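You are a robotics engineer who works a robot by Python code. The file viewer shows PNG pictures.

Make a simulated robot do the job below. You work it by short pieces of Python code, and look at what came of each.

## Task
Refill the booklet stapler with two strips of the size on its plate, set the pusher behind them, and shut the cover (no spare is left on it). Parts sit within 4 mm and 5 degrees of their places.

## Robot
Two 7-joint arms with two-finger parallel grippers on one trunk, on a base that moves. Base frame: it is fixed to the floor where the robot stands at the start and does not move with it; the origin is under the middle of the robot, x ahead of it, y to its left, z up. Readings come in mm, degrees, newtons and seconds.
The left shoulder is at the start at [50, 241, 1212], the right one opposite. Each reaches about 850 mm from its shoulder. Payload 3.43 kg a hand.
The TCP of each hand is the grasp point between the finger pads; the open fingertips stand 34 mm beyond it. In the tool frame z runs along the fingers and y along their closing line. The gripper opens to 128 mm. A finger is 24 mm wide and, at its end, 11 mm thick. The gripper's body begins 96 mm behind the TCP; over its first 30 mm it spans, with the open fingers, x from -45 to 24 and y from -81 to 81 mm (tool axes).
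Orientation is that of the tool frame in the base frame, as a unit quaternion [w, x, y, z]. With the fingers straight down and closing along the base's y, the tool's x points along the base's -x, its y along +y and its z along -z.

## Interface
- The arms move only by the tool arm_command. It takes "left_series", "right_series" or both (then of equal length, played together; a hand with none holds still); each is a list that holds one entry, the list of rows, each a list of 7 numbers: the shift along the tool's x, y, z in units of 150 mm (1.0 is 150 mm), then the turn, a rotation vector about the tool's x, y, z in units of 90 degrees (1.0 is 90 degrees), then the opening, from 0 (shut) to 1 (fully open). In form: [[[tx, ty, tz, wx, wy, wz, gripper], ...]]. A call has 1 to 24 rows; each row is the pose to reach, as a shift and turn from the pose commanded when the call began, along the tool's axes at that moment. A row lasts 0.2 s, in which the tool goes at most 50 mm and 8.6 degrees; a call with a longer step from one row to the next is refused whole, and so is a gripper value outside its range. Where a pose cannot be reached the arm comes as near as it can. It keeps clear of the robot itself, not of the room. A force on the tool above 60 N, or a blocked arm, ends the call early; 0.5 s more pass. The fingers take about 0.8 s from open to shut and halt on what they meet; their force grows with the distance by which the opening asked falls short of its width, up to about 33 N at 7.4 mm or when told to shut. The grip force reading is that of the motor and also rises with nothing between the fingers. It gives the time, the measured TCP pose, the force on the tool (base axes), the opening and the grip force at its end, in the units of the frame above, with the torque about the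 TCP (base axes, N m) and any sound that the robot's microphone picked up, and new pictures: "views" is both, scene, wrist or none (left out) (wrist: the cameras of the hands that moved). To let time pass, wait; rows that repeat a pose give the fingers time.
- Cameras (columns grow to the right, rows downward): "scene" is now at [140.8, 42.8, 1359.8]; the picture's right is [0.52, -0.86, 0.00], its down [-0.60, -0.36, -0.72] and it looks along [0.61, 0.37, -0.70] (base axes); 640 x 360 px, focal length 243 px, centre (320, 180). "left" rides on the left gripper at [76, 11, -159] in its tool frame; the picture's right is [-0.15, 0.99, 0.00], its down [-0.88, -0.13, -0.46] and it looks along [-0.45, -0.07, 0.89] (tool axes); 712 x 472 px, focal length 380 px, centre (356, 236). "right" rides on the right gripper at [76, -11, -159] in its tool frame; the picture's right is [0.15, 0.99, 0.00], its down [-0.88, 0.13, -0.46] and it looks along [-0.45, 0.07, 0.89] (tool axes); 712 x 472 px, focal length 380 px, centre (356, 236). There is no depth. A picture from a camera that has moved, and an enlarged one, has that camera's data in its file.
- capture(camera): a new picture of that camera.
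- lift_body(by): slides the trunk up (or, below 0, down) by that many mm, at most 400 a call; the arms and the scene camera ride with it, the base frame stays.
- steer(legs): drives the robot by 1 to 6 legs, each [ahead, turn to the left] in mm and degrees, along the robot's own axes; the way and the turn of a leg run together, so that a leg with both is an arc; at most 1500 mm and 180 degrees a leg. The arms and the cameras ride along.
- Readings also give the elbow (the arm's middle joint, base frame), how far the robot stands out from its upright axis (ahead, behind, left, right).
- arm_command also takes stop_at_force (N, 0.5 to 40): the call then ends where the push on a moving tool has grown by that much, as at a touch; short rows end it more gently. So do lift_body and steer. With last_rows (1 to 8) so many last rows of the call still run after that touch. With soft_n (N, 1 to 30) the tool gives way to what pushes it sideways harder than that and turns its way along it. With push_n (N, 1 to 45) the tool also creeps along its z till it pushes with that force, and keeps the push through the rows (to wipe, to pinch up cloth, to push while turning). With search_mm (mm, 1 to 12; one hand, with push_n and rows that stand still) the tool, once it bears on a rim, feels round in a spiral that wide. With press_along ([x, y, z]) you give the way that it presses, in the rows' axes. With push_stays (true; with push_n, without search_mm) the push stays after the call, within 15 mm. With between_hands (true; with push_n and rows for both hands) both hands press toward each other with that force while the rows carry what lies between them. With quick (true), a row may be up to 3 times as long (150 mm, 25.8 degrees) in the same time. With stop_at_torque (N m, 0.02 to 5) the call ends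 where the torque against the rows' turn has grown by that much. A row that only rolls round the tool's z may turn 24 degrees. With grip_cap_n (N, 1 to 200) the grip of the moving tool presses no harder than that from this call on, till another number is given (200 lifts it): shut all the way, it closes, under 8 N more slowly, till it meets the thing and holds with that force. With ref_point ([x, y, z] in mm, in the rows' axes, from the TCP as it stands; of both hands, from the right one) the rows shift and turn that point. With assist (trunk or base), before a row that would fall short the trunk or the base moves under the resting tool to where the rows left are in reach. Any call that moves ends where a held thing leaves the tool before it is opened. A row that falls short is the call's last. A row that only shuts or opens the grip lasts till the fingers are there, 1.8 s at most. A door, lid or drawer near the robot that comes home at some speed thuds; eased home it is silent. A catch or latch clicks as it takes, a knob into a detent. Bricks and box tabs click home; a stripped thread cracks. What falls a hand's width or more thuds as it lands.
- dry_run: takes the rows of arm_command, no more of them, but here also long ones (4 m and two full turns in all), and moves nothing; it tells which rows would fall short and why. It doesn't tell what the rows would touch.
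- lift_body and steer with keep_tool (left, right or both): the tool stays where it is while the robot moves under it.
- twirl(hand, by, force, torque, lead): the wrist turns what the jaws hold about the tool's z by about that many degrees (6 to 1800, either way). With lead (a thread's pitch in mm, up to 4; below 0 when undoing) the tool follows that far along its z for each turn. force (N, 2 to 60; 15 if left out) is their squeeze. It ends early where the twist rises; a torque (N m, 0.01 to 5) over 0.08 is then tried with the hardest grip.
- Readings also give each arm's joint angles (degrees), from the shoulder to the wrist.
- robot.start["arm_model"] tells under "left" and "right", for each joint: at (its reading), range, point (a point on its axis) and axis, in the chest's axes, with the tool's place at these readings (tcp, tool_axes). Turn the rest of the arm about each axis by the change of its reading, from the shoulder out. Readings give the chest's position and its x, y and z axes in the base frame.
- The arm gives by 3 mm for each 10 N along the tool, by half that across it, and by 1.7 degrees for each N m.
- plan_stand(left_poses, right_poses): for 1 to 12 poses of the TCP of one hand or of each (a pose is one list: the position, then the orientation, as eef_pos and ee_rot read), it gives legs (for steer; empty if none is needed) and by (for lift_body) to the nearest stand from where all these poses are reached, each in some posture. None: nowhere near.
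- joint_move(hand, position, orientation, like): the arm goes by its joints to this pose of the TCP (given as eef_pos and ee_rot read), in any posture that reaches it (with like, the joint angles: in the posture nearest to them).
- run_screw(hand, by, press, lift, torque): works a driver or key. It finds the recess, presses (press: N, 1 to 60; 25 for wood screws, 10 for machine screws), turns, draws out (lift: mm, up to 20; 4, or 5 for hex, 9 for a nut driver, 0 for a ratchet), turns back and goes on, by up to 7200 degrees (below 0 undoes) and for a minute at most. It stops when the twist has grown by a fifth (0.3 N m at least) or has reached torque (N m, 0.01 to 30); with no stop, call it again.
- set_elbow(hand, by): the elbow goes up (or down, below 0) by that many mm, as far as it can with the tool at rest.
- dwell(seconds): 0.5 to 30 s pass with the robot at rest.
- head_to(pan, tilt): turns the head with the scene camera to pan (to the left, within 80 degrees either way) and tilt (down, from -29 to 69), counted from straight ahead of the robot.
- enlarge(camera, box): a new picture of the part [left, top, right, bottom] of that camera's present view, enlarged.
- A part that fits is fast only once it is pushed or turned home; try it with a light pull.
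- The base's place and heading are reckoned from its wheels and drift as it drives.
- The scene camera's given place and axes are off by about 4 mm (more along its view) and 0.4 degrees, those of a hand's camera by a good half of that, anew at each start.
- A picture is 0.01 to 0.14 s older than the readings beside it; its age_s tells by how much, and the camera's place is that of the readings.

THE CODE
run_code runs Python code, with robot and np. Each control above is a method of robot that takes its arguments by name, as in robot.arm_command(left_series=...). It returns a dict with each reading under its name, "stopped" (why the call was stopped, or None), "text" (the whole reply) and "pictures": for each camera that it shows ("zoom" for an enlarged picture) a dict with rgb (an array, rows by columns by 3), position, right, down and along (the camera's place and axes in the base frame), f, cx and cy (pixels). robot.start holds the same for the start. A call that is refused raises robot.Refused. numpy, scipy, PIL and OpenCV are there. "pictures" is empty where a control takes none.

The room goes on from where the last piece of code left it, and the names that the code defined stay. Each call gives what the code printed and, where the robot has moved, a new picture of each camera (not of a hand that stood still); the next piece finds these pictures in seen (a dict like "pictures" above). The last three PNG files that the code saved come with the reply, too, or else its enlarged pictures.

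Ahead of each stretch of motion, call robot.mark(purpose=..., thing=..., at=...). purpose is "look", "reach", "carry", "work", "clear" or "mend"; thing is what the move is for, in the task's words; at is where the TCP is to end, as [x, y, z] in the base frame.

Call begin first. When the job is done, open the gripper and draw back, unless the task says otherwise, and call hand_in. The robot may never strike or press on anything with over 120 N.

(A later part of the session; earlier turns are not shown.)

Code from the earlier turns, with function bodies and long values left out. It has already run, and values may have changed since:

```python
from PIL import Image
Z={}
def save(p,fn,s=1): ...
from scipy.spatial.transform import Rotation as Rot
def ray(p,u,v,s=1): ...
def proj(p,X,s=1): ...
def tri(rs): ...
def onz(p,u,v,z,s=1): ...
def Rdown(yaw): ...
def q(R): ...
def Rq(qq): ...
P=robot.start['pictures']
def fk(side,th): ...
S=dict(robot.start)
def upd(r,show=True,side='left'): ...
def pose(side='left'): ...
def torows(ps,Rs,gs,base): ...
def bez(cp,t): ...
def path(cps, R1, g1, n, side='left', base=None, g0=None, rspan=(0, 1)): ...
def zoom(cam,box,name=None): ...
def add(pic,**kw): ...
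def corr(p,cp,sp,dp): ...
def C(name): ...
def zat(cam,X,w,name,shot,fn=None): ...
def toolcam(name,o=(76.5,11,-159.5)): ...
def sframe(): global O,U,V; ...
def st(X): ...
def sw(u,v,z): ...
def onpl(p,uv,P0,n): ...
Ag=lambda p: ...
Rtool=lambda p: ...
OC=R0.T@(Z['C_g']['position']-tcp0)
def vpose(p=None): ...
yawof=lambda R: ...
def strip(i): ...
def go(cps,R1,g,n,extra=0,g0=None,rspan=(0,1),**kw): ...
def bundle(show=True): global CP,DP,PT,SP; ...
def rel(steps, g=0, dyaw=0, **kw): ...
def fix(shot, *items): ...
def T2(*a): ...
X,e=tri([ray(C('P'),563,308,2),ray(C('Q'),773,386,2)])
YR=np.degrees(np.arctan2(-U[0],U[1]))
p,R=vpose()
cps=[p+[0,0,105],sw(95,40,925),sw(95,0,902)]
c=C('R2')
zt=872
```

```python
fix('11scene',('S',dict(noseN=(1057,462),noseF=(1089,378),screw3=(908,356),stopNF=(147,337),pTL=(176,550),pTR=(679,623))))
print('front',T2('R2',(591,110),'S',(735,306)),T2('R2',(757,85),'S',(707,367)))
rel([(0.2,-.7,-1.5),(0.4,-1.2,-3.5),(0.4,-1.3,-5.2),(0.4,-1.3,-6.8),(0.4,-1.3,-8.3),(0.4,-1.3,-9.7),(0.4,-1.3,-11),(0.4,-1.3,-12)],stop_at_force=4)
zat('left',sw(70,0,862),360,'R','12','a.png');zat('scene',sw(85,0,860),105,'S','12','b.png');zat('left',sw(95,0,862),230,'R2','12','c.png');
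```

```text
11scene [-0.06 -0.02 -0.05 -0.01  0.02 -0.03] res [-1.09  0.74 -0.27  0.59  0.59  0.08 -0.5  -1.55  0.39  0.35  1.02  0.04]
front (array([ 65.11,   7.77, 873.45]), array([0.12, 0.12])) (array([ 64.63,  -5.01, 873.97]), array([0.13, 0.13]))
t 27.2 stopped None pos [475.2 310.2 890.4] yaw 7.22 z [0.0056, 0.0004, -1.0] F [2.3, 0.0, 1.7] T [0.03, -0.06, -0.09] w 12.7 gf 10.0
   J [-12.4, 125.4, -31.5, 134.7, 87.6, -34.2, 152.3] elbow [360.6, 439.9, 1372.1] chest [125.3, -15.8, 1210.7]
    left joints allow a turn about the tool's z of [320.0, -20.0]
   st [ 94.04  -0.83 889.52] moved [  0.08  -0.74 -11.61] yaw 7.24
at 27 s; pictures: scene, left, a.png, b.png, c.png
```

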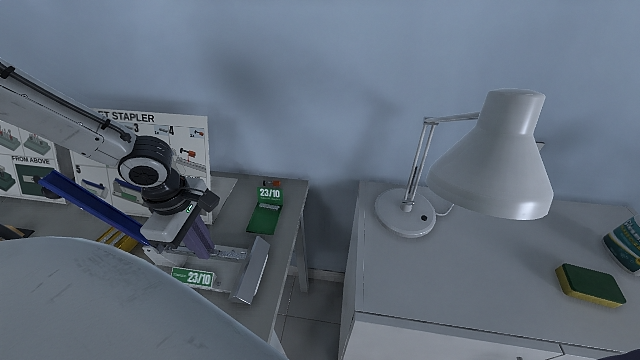

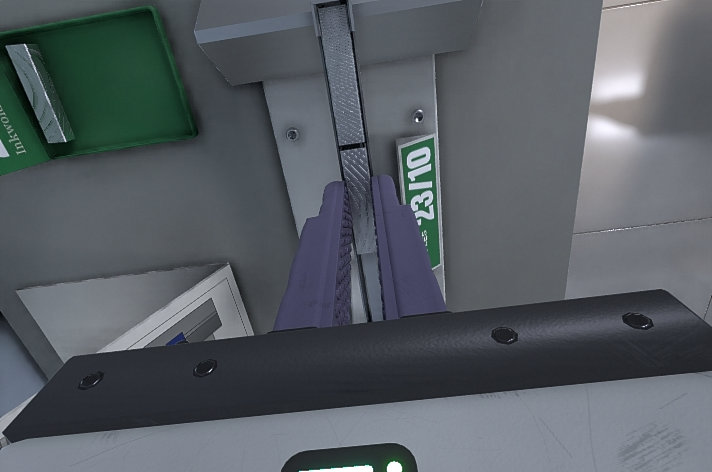

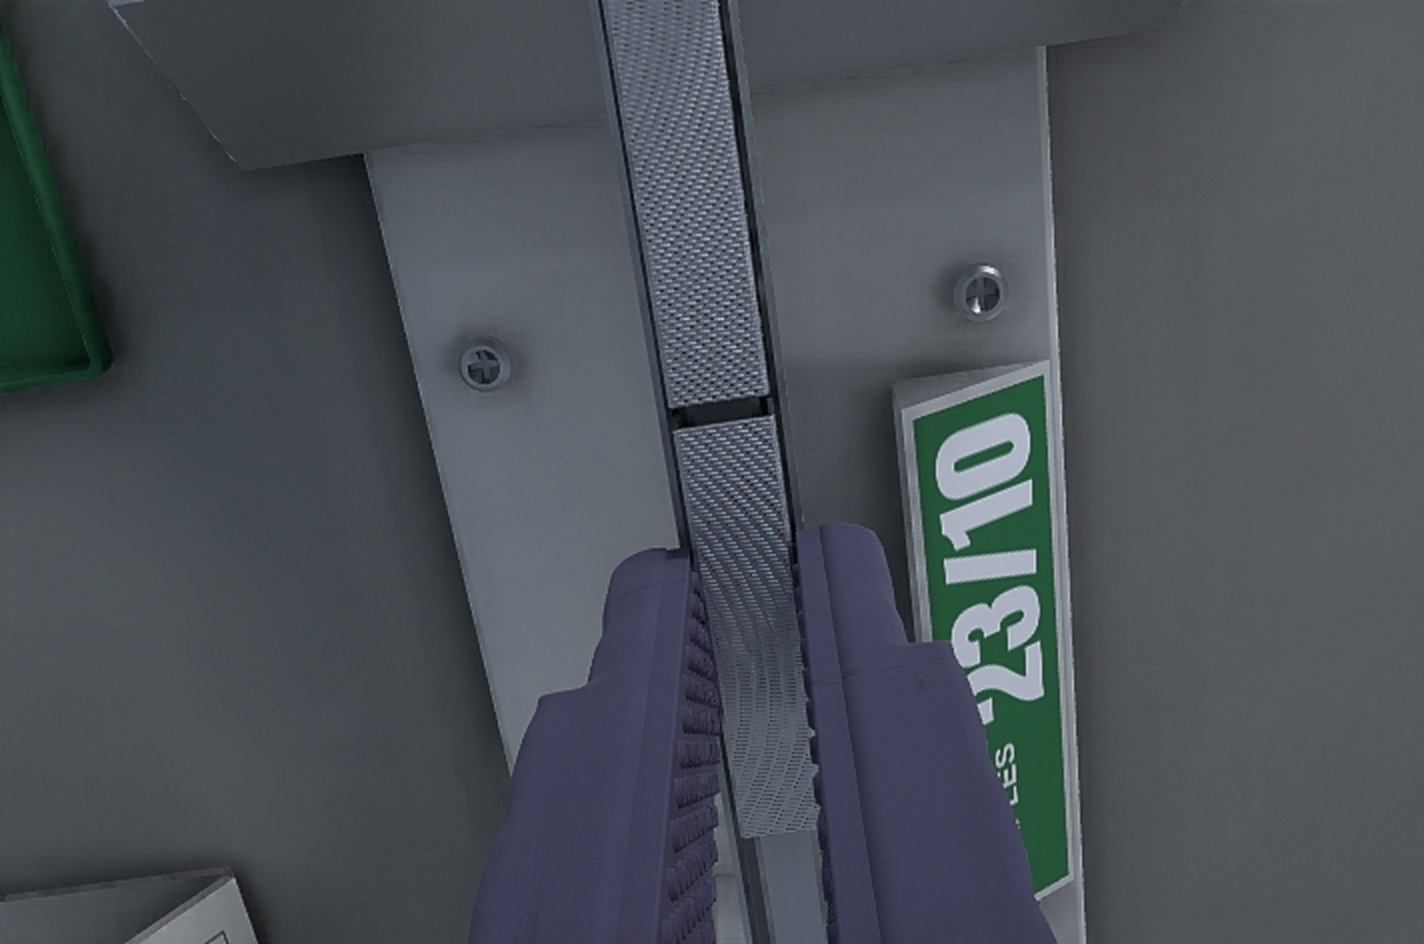

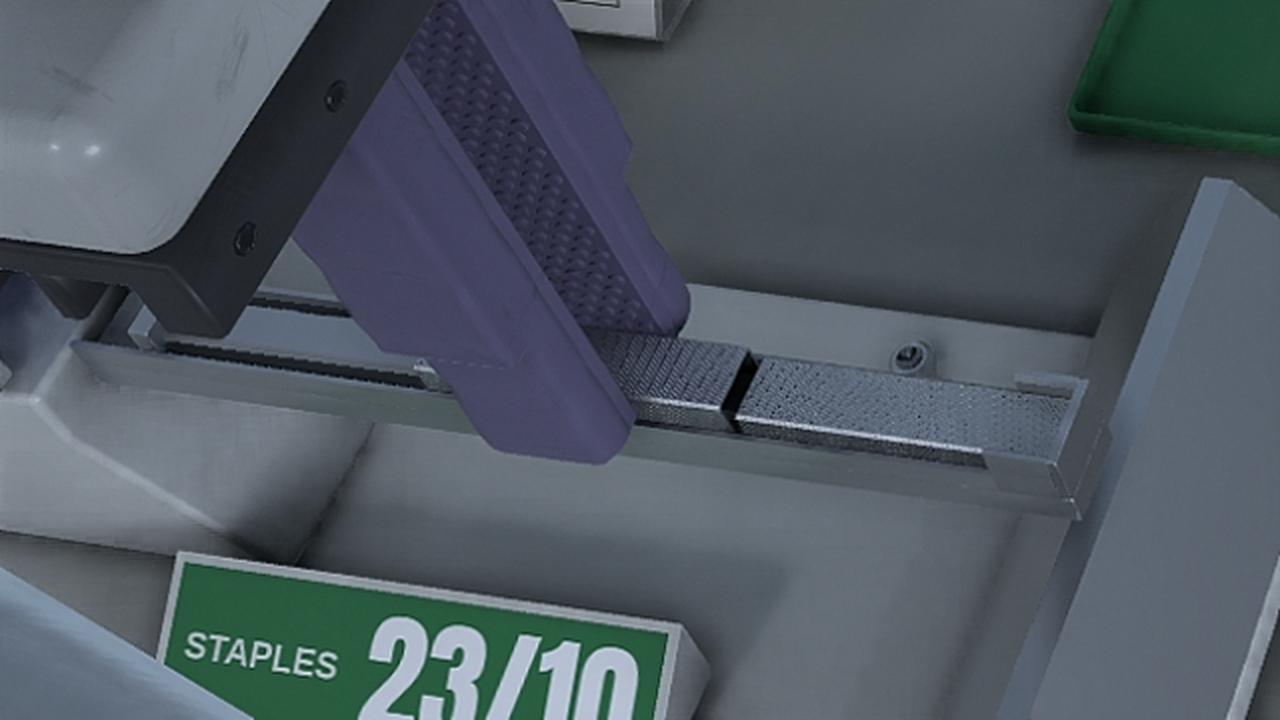

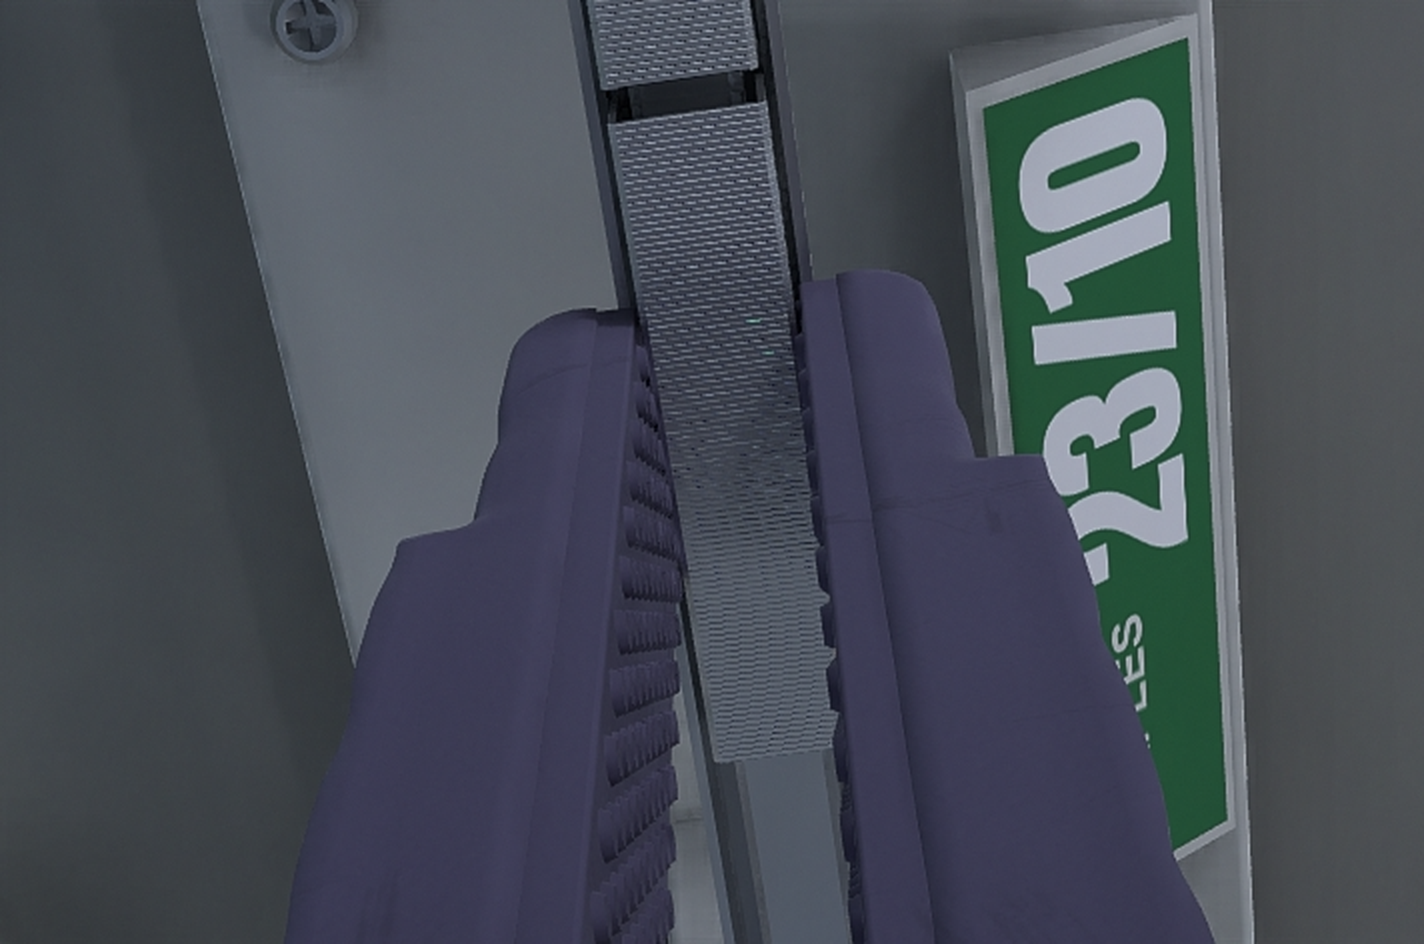

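```python
fix('12left',('R',dict(screw3=(484,368),screw1=(982,294),pBR=(1050,360),pTR=(902,409),pBL=(1075,879))))
fix('12scene',('S',dict(noseN=(1057,462),noseF=(1089,378),screw3=(908,356),stopNF=(147,337),pTL=(176,550),pTR=(679,623))))
print('front',T2('R2',(607,124),'S',(748,347)),T2('R2',(767,101),'S',(722,408)))
rel([(-1,.3,-.4),(-2,.35,-.8),(-2.8,.35,-1),(-3.3,.35,-1.1),(-3.8,.35,-1.1)],dyaw=-0.2,stop_at_force=6)
zat('left',sw(45,0,862),300,'R','13','a.png');zat('scene',sw(85,0,860),105,'S','13','b.png');
```

```text
12left [-0.18  0.9   1.14  0.05  0.01 -0.04] res [-1.33 -0.52  0.89  0.28  0.13 -0.31  0.59  1.13 -0.3  -0.12]
12scene [-0.08 -0.03 -0.05 -0.01  0.02 -0.02] res [-1.08  0.77 -0.26  0.62  0.66  0.05 -0.57 -1.54  0.37  0.34  1.04  0.05]
front (array([ 65.64,   6.39, 861.19]), array([0.24, 0.24])) (array([ 65.1 ,  -6.45, 861.67]), array([0.2, 0.2]))
t 28.5 stopped stopped in row 4 (left hand): the force on the tool changed by as much as was asked; the commanded pose now lies on the row's line, as far along as the tool got pos [475.3 308.  890. ] yaw 7.06 z [0.0071, -0.001, -1.0] F [1.2, 0.1, 0.7] T [0.04, -0.04, -0.03] w 12.7 gf 9.9
   J [-13.0, 125.1, -30.6, 134.8, 86.9, -34.7, 153.3] elbow [361.8, 439.2, 1370.8] chest [125.2, -15.9, 1210.6]
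    left joints allow a turn about the tool's z of [320.0, -20.0]
    stopped in row 4 (left hand) the force on the tool changed by as much as was asked; the commanded pose now lies on the row's line, as far along as the tool got
   st [ 91.45  -1.92 889.82] moved [-2.59 -1.09  0.3 ] yaw 7.05
at 29 s; pictures: scene, a.png, b.png
```

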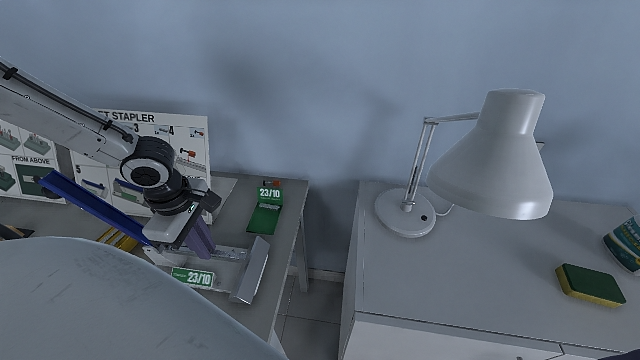

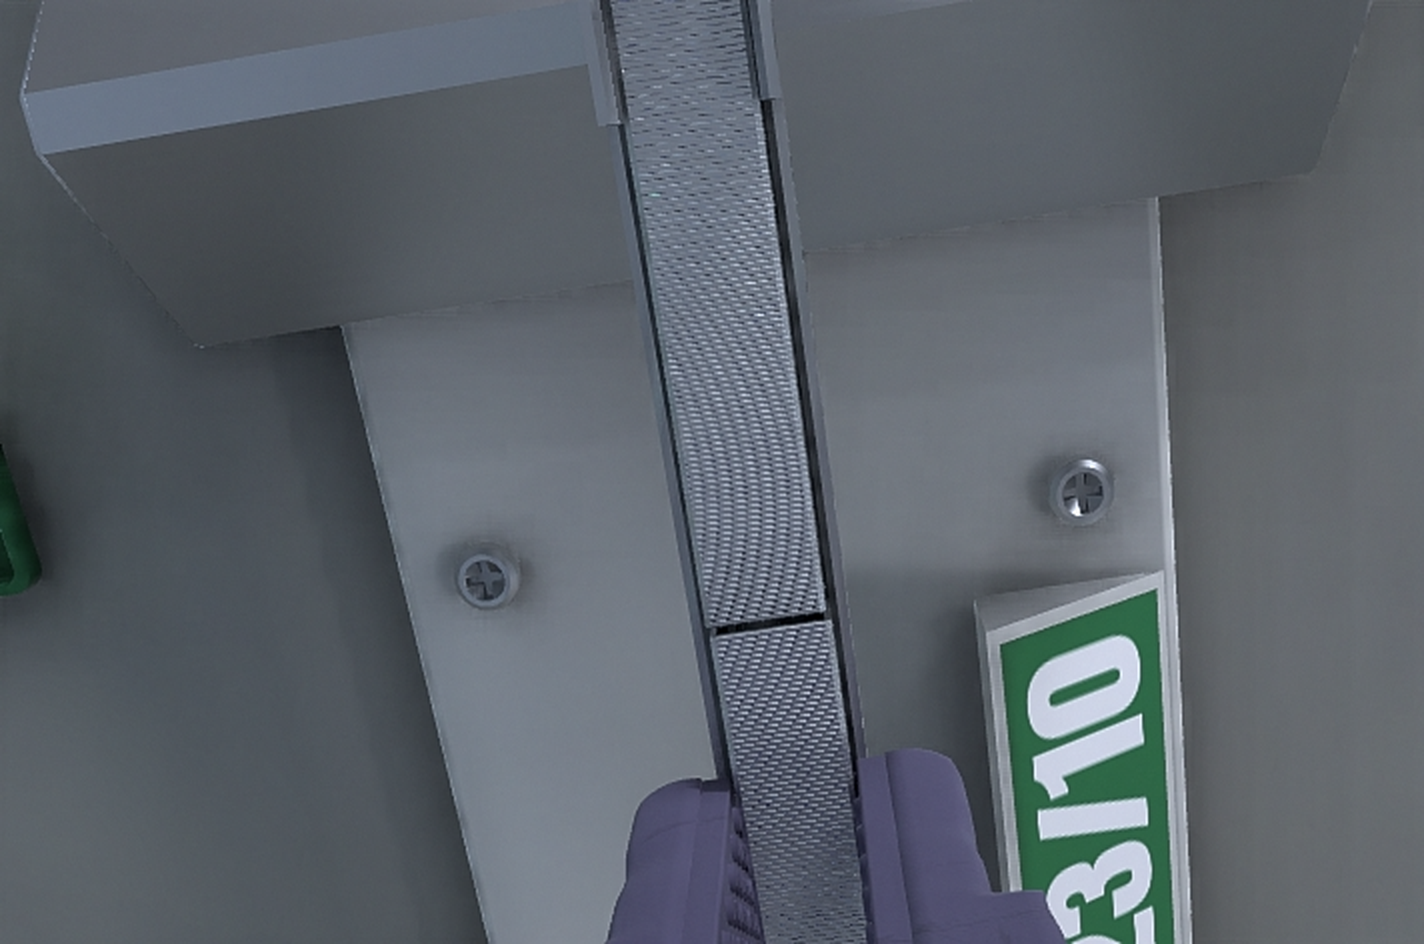

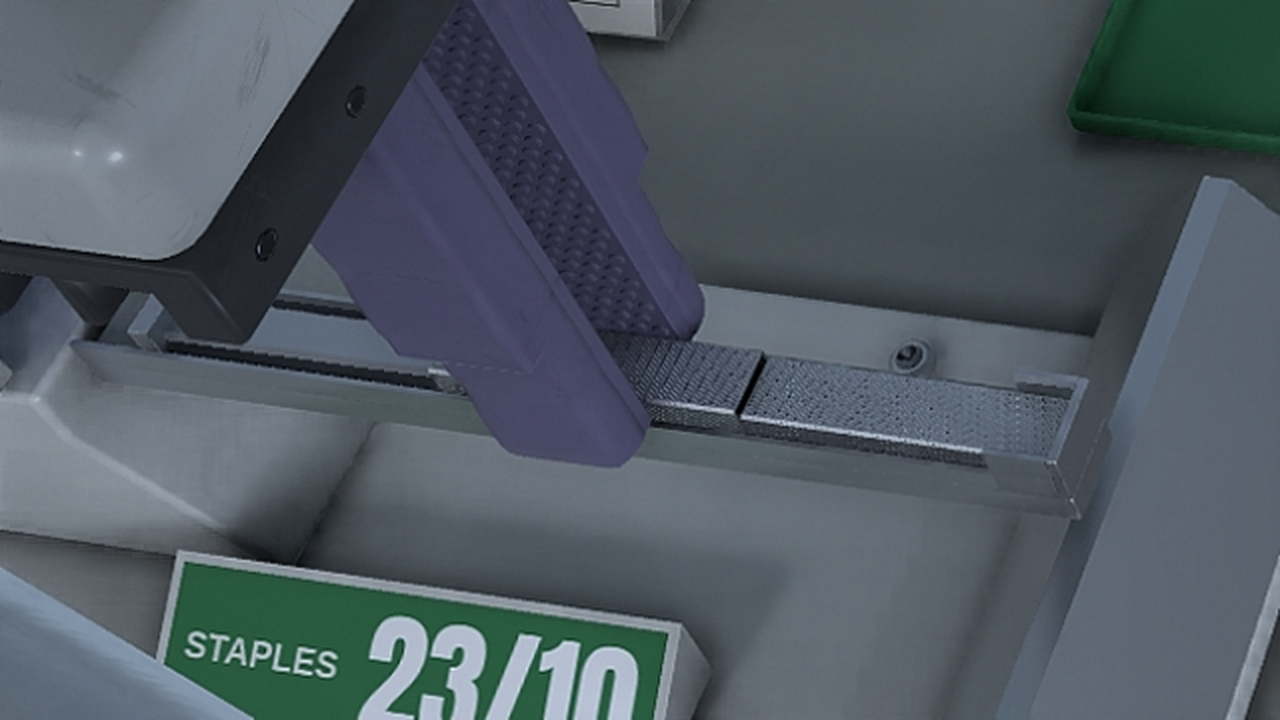

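```python
robot.mark(purpose='clear',thing='second 23/10 staple strip',at=[float(x) for x in sw(92,0,890)])
r=upd(robot.arm_command(left_series=[[[0,0,0,0,0,0,22/128]]]))
zat('left',sw(95,0,862),300,'T','14','a.png')
p=zoom('scene',[240,150,420,300],'wall');p['shot']='14scene';save(p,'b.png',2)
Image.fromarray(P['right']['rgb'][140:330,300:520]).resize((1100,950),Image.LANCZOS).save('c.png')
```

```text
t 29.5 stopped None pos [474.2 307.8 889.6] yaw 7.13 z [0.0056, 0.0004, -1.0] F [0.1, 0.5, 0.3] T [0.02, 0.03, -0.02] w 21.5 gf 0.1
   J [-12.9, 125.0, -30.9, 134.8, 86.9, -34.7, 153.3] elbow [361.9, 443.1, 1372.9] chest [125.1, -15.8, 1210.6]
    left_mean force [0.64, -0.65, 1.39]
    right_mean force [-0.02, 0.24, 0.09]
    left joints allow a turn about the tool's z of [320.0, -20.0]
at 30 s; pictures: scene, left, a.png, b.png, c.png
```

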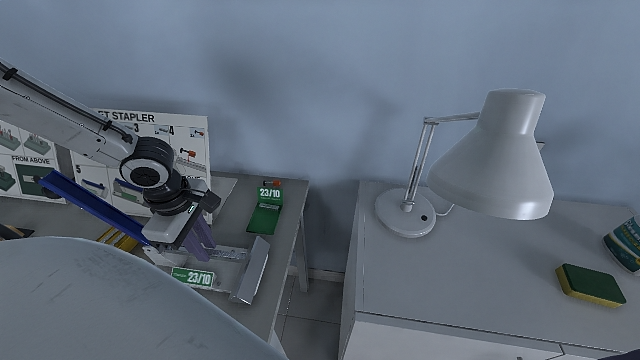

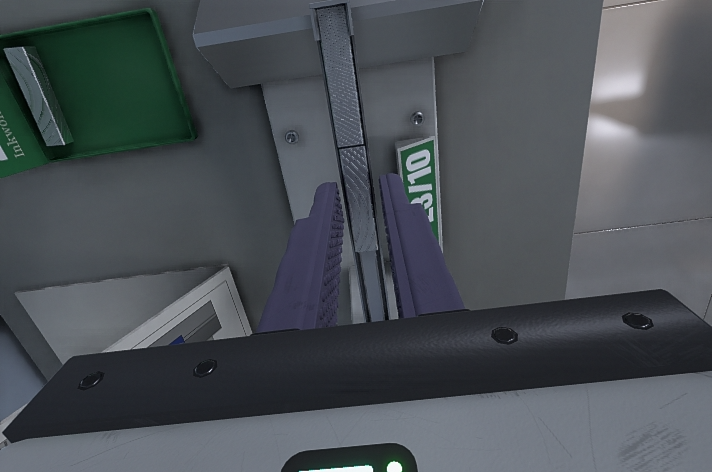

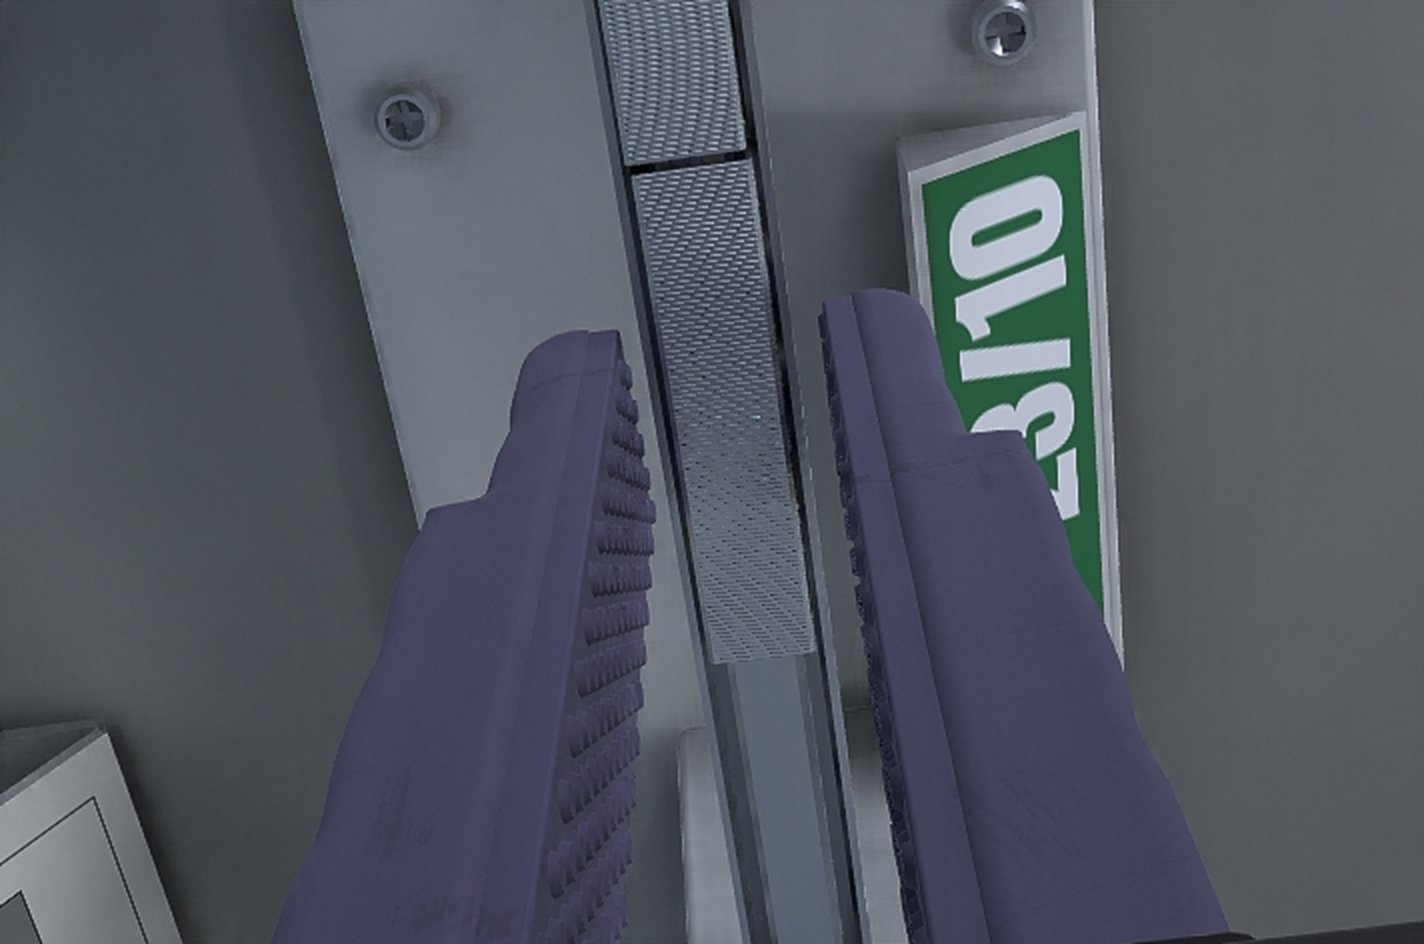

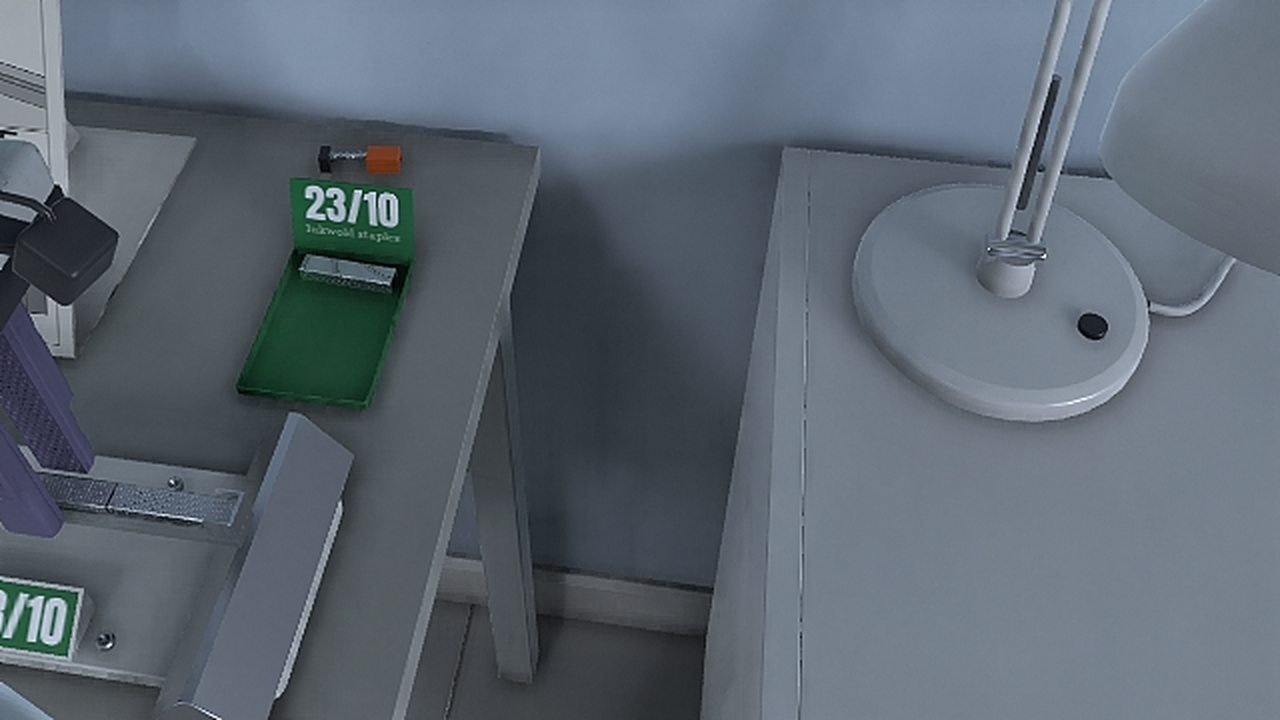

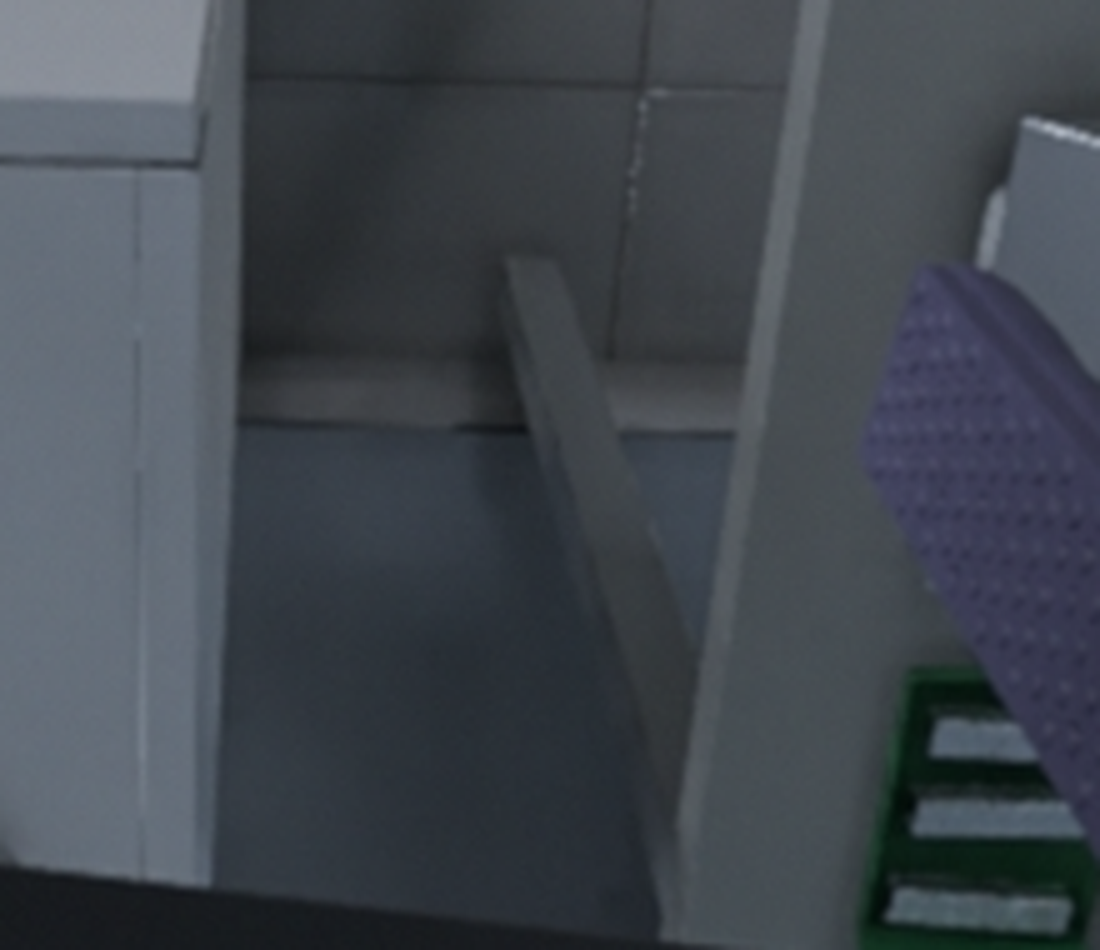

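```python
c=C('wall')
print('skirt foot',[st(onz(c,*uv,0,2)) for uv in [(440,599),(471,603),(540,612),(700,635)]])
print('table back',[st(onz(c,*uv,779,2)) for uv in [(540,146),(70,97)]])
print('skirt top front',[st(onpl(c,uv,sw(0,st(onz(c,471,603,0,2))[1],0),V)) for uv in [(470,561),(700,594)]])
pr=dict(P['right'],cam='right',shot='0right');Z['r0']=pr;c0=C('r0')
print([st(onz(c0,300+u/5,140+v/5,0)) for u,v in[(610,360),(300,355)]])
for z in (70,80,90,100): print(z,[st(onz(c,*uv,z,2)) for uv in [(470,556),(700,586)]],st(onz(c0,300+650/5,140+436/5,z)))
oc=np.mean([PT[k] for k in('oFL','oFR','oNL','oNR')],0);print(oc,st(oc))
for k in ('oFL','oFR','oNL','oNR','kFL','kFR','oNRb','kNLb'):print(k,PT[k])
d=PT['oFR']-PT['kFL']+PT['oNRb']-PT['kNLb'];yp=np.degrees(np.arctan2(d[0],-d[1]));print(yp,np.linalg.norm(d)/2)
# gripper housing's half width
Z['full']=dict(seen['left'],cam='left',shot='x');t=toolcam('full',OC)
print(onz(t,74,356,-96),onz(t,664,290,-96))
fix('14left',('T',dict(screw3=(405,120),screw1=(1004,34),pBR=(1086,111),pTR=(908,171))))
print([st(onz(C('T'),*uv,858.8,2)) for uv in [(626,166),(747,149),(631,176),(751,159),(710,665),(818,651)]])
```

```text
skirt foot [array([ 70.27, 342.09,   0.  ]), array([ 32.58, 342.66,   0.  ]), array([-50.64, 343.79,   0.  ]), array([-240.17,  343.88,    0.  ])]
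table back [array([-77.86, 340.16, 779.  ]), array([278.38, 341.61, 779.  ])]
skirt top front [array([ 25.36, 342.66, 109.35]), array([-233.57,  342.66,  107.65])]
[array([ 29.22, 340.7 ,   0.  ]), array([-202.01,  342.59,    0.  ])]
70 [array([ 33.85, 367.02,  70.  ]), array([-233.77,  369.59,   70.  ])] [ 50.28 369.23  70.  ]
80 [array([ 32.02, 362.3 ,  80.  ]), array([-233.52,  364.85,   80.  ])] [ 48.   364.45  80.  ]
90 [array([ 30.19, 357.58,  90.  ]), array([-233.28,  360.11,   90.  ])] [ 45.72 359.67  90.  ]
100 [array([ 28.36, 352.86, 100.  ]), array([-233.03,  355.37,  100.  ])] [ 43.44 354.89 100.  ]
[786.55 278.45 791.95] [ 25.64 305.   791.95]
oFL [789.92 290.68 791.96]
oFR [795.35 269.59 791.94]
oNL [777.88 287.37 791.93]
oNR [783.07 266.17 791.96]
kFL [781.32 322.53 791.94]
kFR [783.   316.22 791.92]
oNRb [782.83 266.09 778.73]
kNLb [768.65 319.16 778.55]
14.904518799627303 54.84856663958591
[ 23.82 -63.52 -96.  ] [ 23.49  63.2  -96.  ]
14left [-0.2   1.57  1.05  0.09  0.01  0.01] res [-0.55  0.3   0.72 -0.84 -0.24 -0.14  0.13  1.32]
[array([ 62.37,   6.57, 858.8 ]), array([ 62.38,  -6.38, 858.8 ]), array([ 63.5 ,   6.22, 858.8 ]), array([ 63.49,  -6.66, 858.8 ]), array([123.83,   6.41, 858.8 ]), array([123.69,  -6.8 , 858.8 ])]
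at 30 s; pictures: none, as the robot has not moved
```

```python
import cv2
p=zoom('scene',[295,255,355,289],'wall2');p['shot']='14scene'
im=np.clip(p['rgb'].astype(float)*2.5,0,255).astype(np.uint8);save(im,'a.png',2)
def overlay(name,segs,fn,cam=None):
    c=cam or C(name);im=np.array(Image.fromarray(Z[name]['rgb']).resize((Z[name]['rgb'].shape[1]*2,Z[name]['rgb'].shape[0]*2),Image.LANCZOS))
    for pts,col in segs:
        uv=proj(c,np.array(pts),2);cv2.polylines(im,[np.round((uv-.5)*8).astype(np.int32)],False,col,1,cv2.LINE_AA,3)
    Image.fromarray(im).save(fn)
def rect(p,R,x0,x1,y,z): return [p+R@np.array(a) for a in [(x0,-y,z),(x1,-y,z),(x1,y,z),(x0,y,z),(x0,-y,z)]]
p,R=vpose()
zat('scene',p+[0,0,130],170,'body','14')
overlay('body',[(rect(p,R,-24,24,63.5,-96),(255,0,0)),(rect(p,R,-45,24,63.5,-120),(0,255,0)),(rect(p,R,-45,24,63.5,-150),(255,255,0))],'b.png')
Z['s0']=dict(P['scene'],cam='scene',shot='0scene');p,R=vpose(P['left'])
overlay('s_cov',[(rect(p,R,-24,24,63.5,-96),(255,0,0)),(rect(p,R,-45,24,63.5,-120),(0,255,0)),(rect(p,R,-45,24,63.5,-150),(255,255,0))],'c.png')
```

```text
at 30 s; pictures: a.png, b.png, c.png
```

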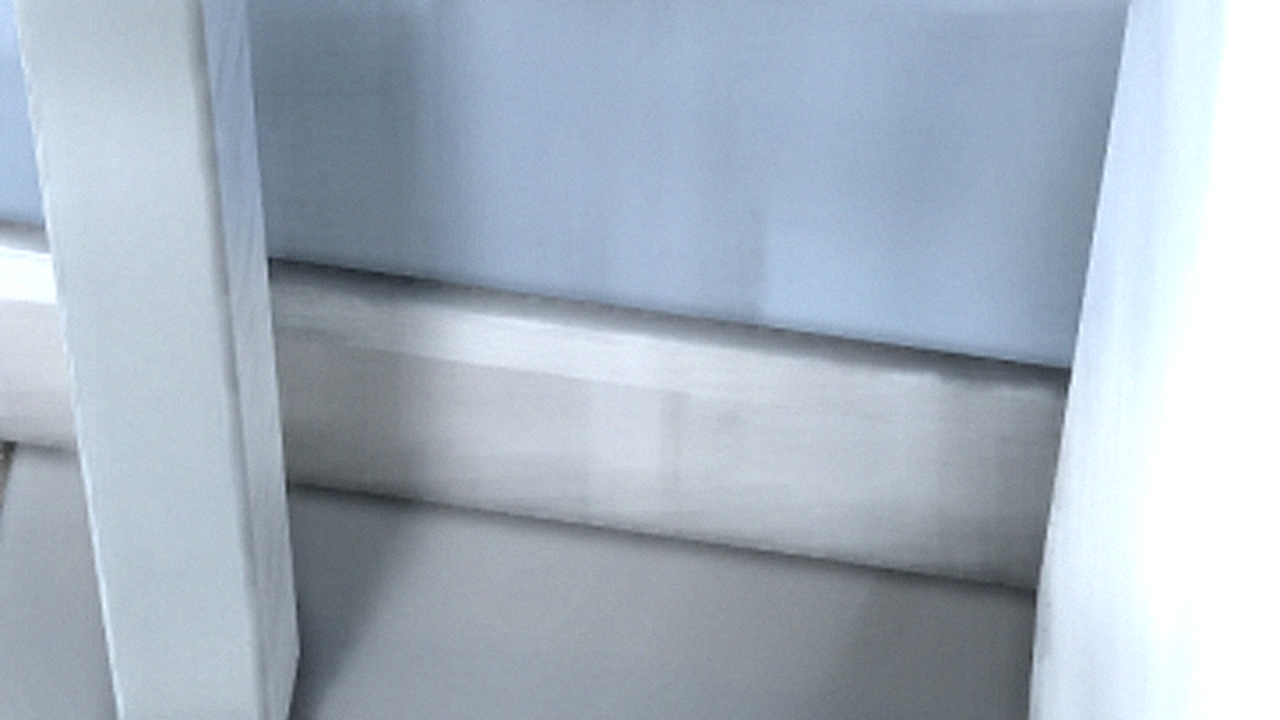

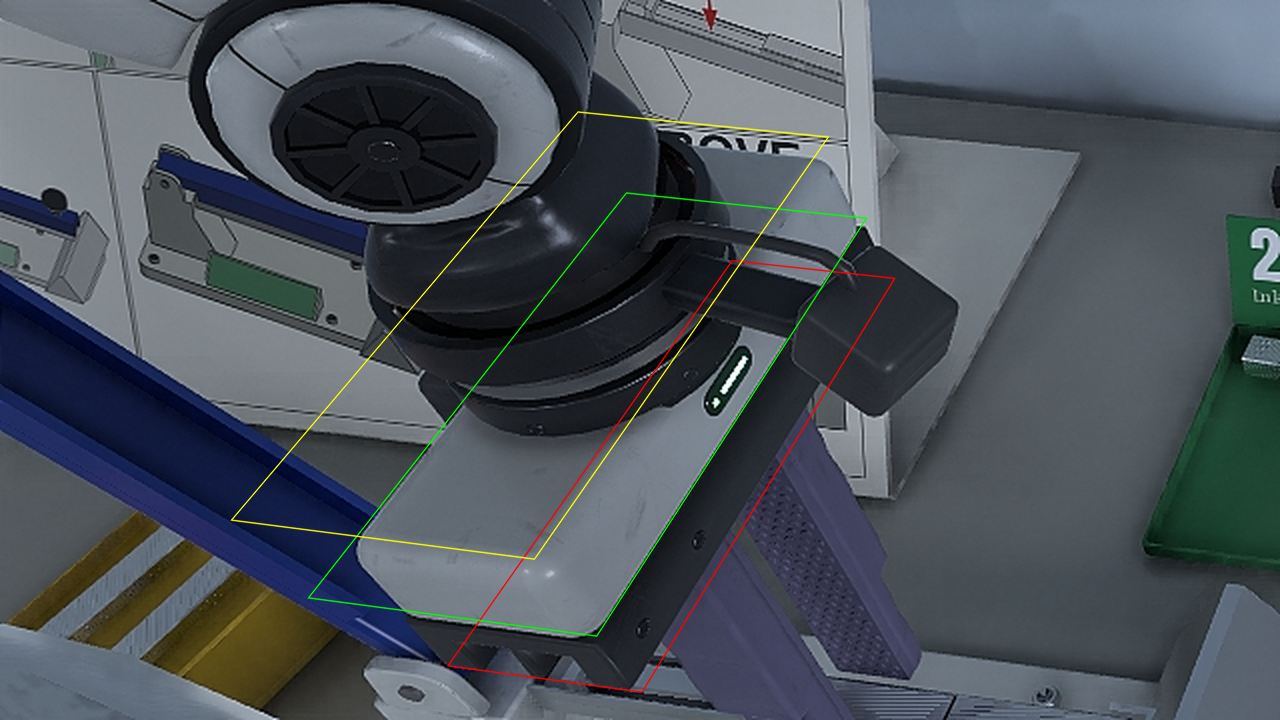

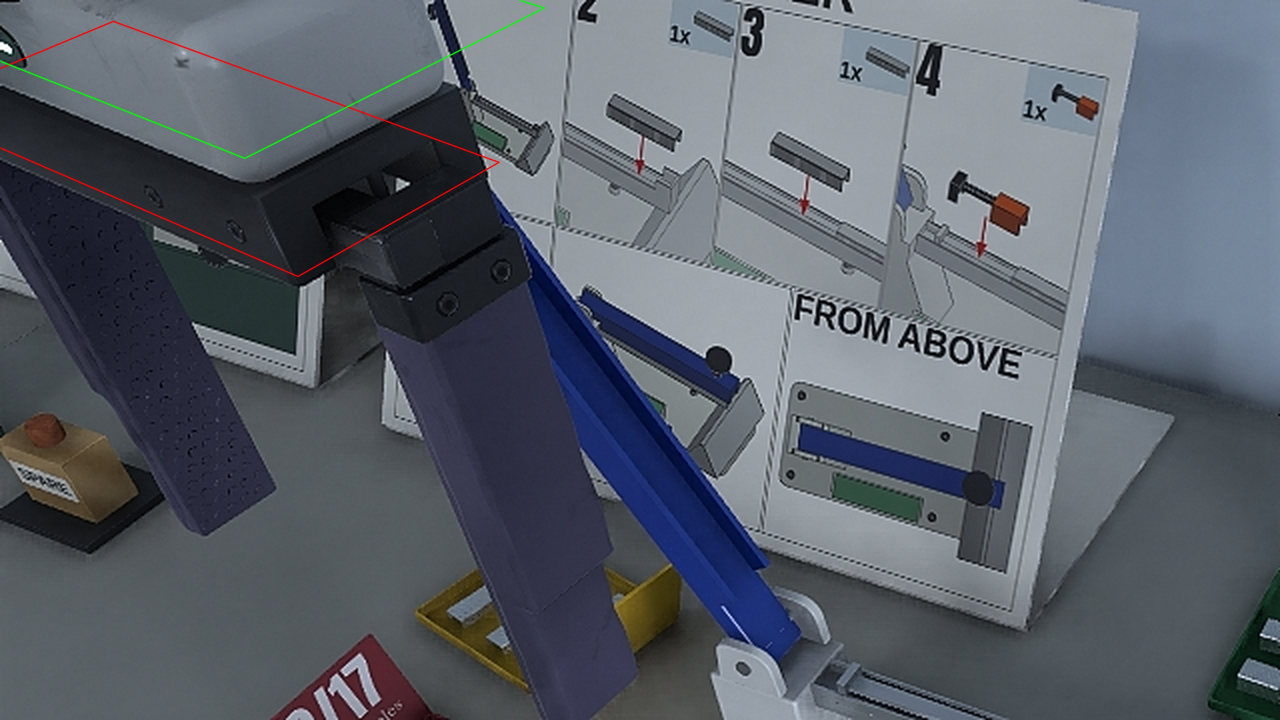

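```python
c=C('wall2')
f=st(onz(c,640,533,0,2));t=st(onpl(c,(640,386),sw(0,f[1],0),V));w=st(onz(c,640,307,t[2],2));print(f,t,w)
def Rtilt(yaw,tilt):
    # lean the hand's top toward the robot, about the tool's x
    R=Rdown(yaw);R2=R@Rot.from_euler('x',tilt,degrees=True).as_matrix();assert tilt==0 or R2[0,2]>0;return R2
gp=oc-Rdown(yp)[:,0]*3+[0,0,-5.0]   # fingertip middle
for tl in (0,4,6,7,8,10):
    R=Rtilt(yp,tl);tcp=gp-R[:,2]*34
    print(tl,tcp,[st(tcp+R@np.array(a))[1].round(1) for a in[(24,-63.5,-95),(24,-63.5,-150)]],'wrist dist',np.linalg.norm(tcp-R[:,2]*236-np.array([238,203,1211])))
```

```text
[-141.62  341.65    0.  ] [-140.58  341.65   86.97] [-137.85  362.37   86.97]
0 [785.78 281.35 820.95] [np.float64(370.8), np.float64(370.8)] wrist dist 574.4012690584595
4 [783.49 280.74 820.87] [np.float64(361.7), np.float64(357.9)] wrist dist 556.5928136754311
6 [782.35 280.44 820.76] [np.float64(357.1), np.float64(351.4)] wrist dist 547.8815322340449
7 [781.78 280.29 820.7 ] [np.float64(354.8), np.float64(348.1)] wrist dist 543.5816221445676
8 [781.21 280.13 820.62] [np.float64(352.4), np.float64(344.8)] wrist dist 539.3218278234121
10 [780.08 279.83 820.43] [np.float64(347.7), np.float64(338.2)] wrist dist 530.93170949141
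at 30 s; pictures: none, as the robot has not moved
```

```python
Rp=Rtilt(yp,8);tp=gp-Rp[:,2]*34;hov=tp-Rp[:,2]*16
p,R=vpose()
cps=[p+[0,0,70],tp-Rp[:,2]*190-V*40,tp-Rp[:,2]*100,hov]
rows=path(cps,Rp,24,15,base=(p,R),rspan=(0.04,0.75))
print(robot.dry_run(left_series=[rows])['text'])
for r_ in rows:
    pp=p+R@np.array(r_[:3])*150;RR=R@Rot.from_rotvec(np.array(r_[3:6])*np.pi/2).as_matrix()
    print(st(pp+RR[:,2]*34),st(pp+RR@[24,-63.5,-95])[1].round(1))
robot.mark(purpose='reach',thing='pusher',at=[float(x) for x in tp])
go(cps,Rp,22,15,rspan=(0.04,0.75))
zat('left',oc+[-3,12,0],220,'U','15','a.png');zat('scene',oc+[0,10,10],55,'V','15','b.png');zat('scene',sw(95,0,858),105,'V2','15','c.png');
```

```text
every row is in reach
[ 90.81   1.6  867.96] 64.4
[ 87.69  13.11 882.98] 75.1
[ 82.6   32.13 896.78] 92.9
[ 76.15  56.76 908.31] 116.1
[ 68.8   85.56 917.09] 143.3
[ 60.97 117.3  922.61] 173.3
[ 53.06 150.78 924.25] 205.0
[ 45.5  184.68 921.27] 237.0
[ 38.81 217.34 912.87] 267.8
[ 33.51 246.63 898.57] 295.3
[ 30.02 269.91 878.96] 317.7
[ 28.32 285.78 856.52] 333.6
[ 27.9  295.17 834.7 ] 343.0
[ 28.06 300.08 816.22] 347.9
[ 28.3  302.38 802.79] 350.2
t 34.1 stopped None pos [779.5 280.6 836.8] yaw 14.49 z [0.1294, 0.0335, -0.991] F [0.1, -0.6, 0.4] T [0.02, 0.01, 0.02] w 21.5 gf 0.0
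   J [47.6, 47.6, -41.2, 66.2, 54.9, -85.2, 126.4] elbow [463.6, 366.5, 1074.7] chest [125.1, -15.8, 1210.3]
    left joints allow a turn about the tool's z of [300.0, -50.0]
   vpose [778.27 278.94 837.44] yaw 14.24 [0.1304, 0.0323, -0.9909] err [-0.79 -0.63  0.98] st [ 27.12 296.83 837.44]
at 34 s; pictures: scene, left, a.png, b.png, c.png
```

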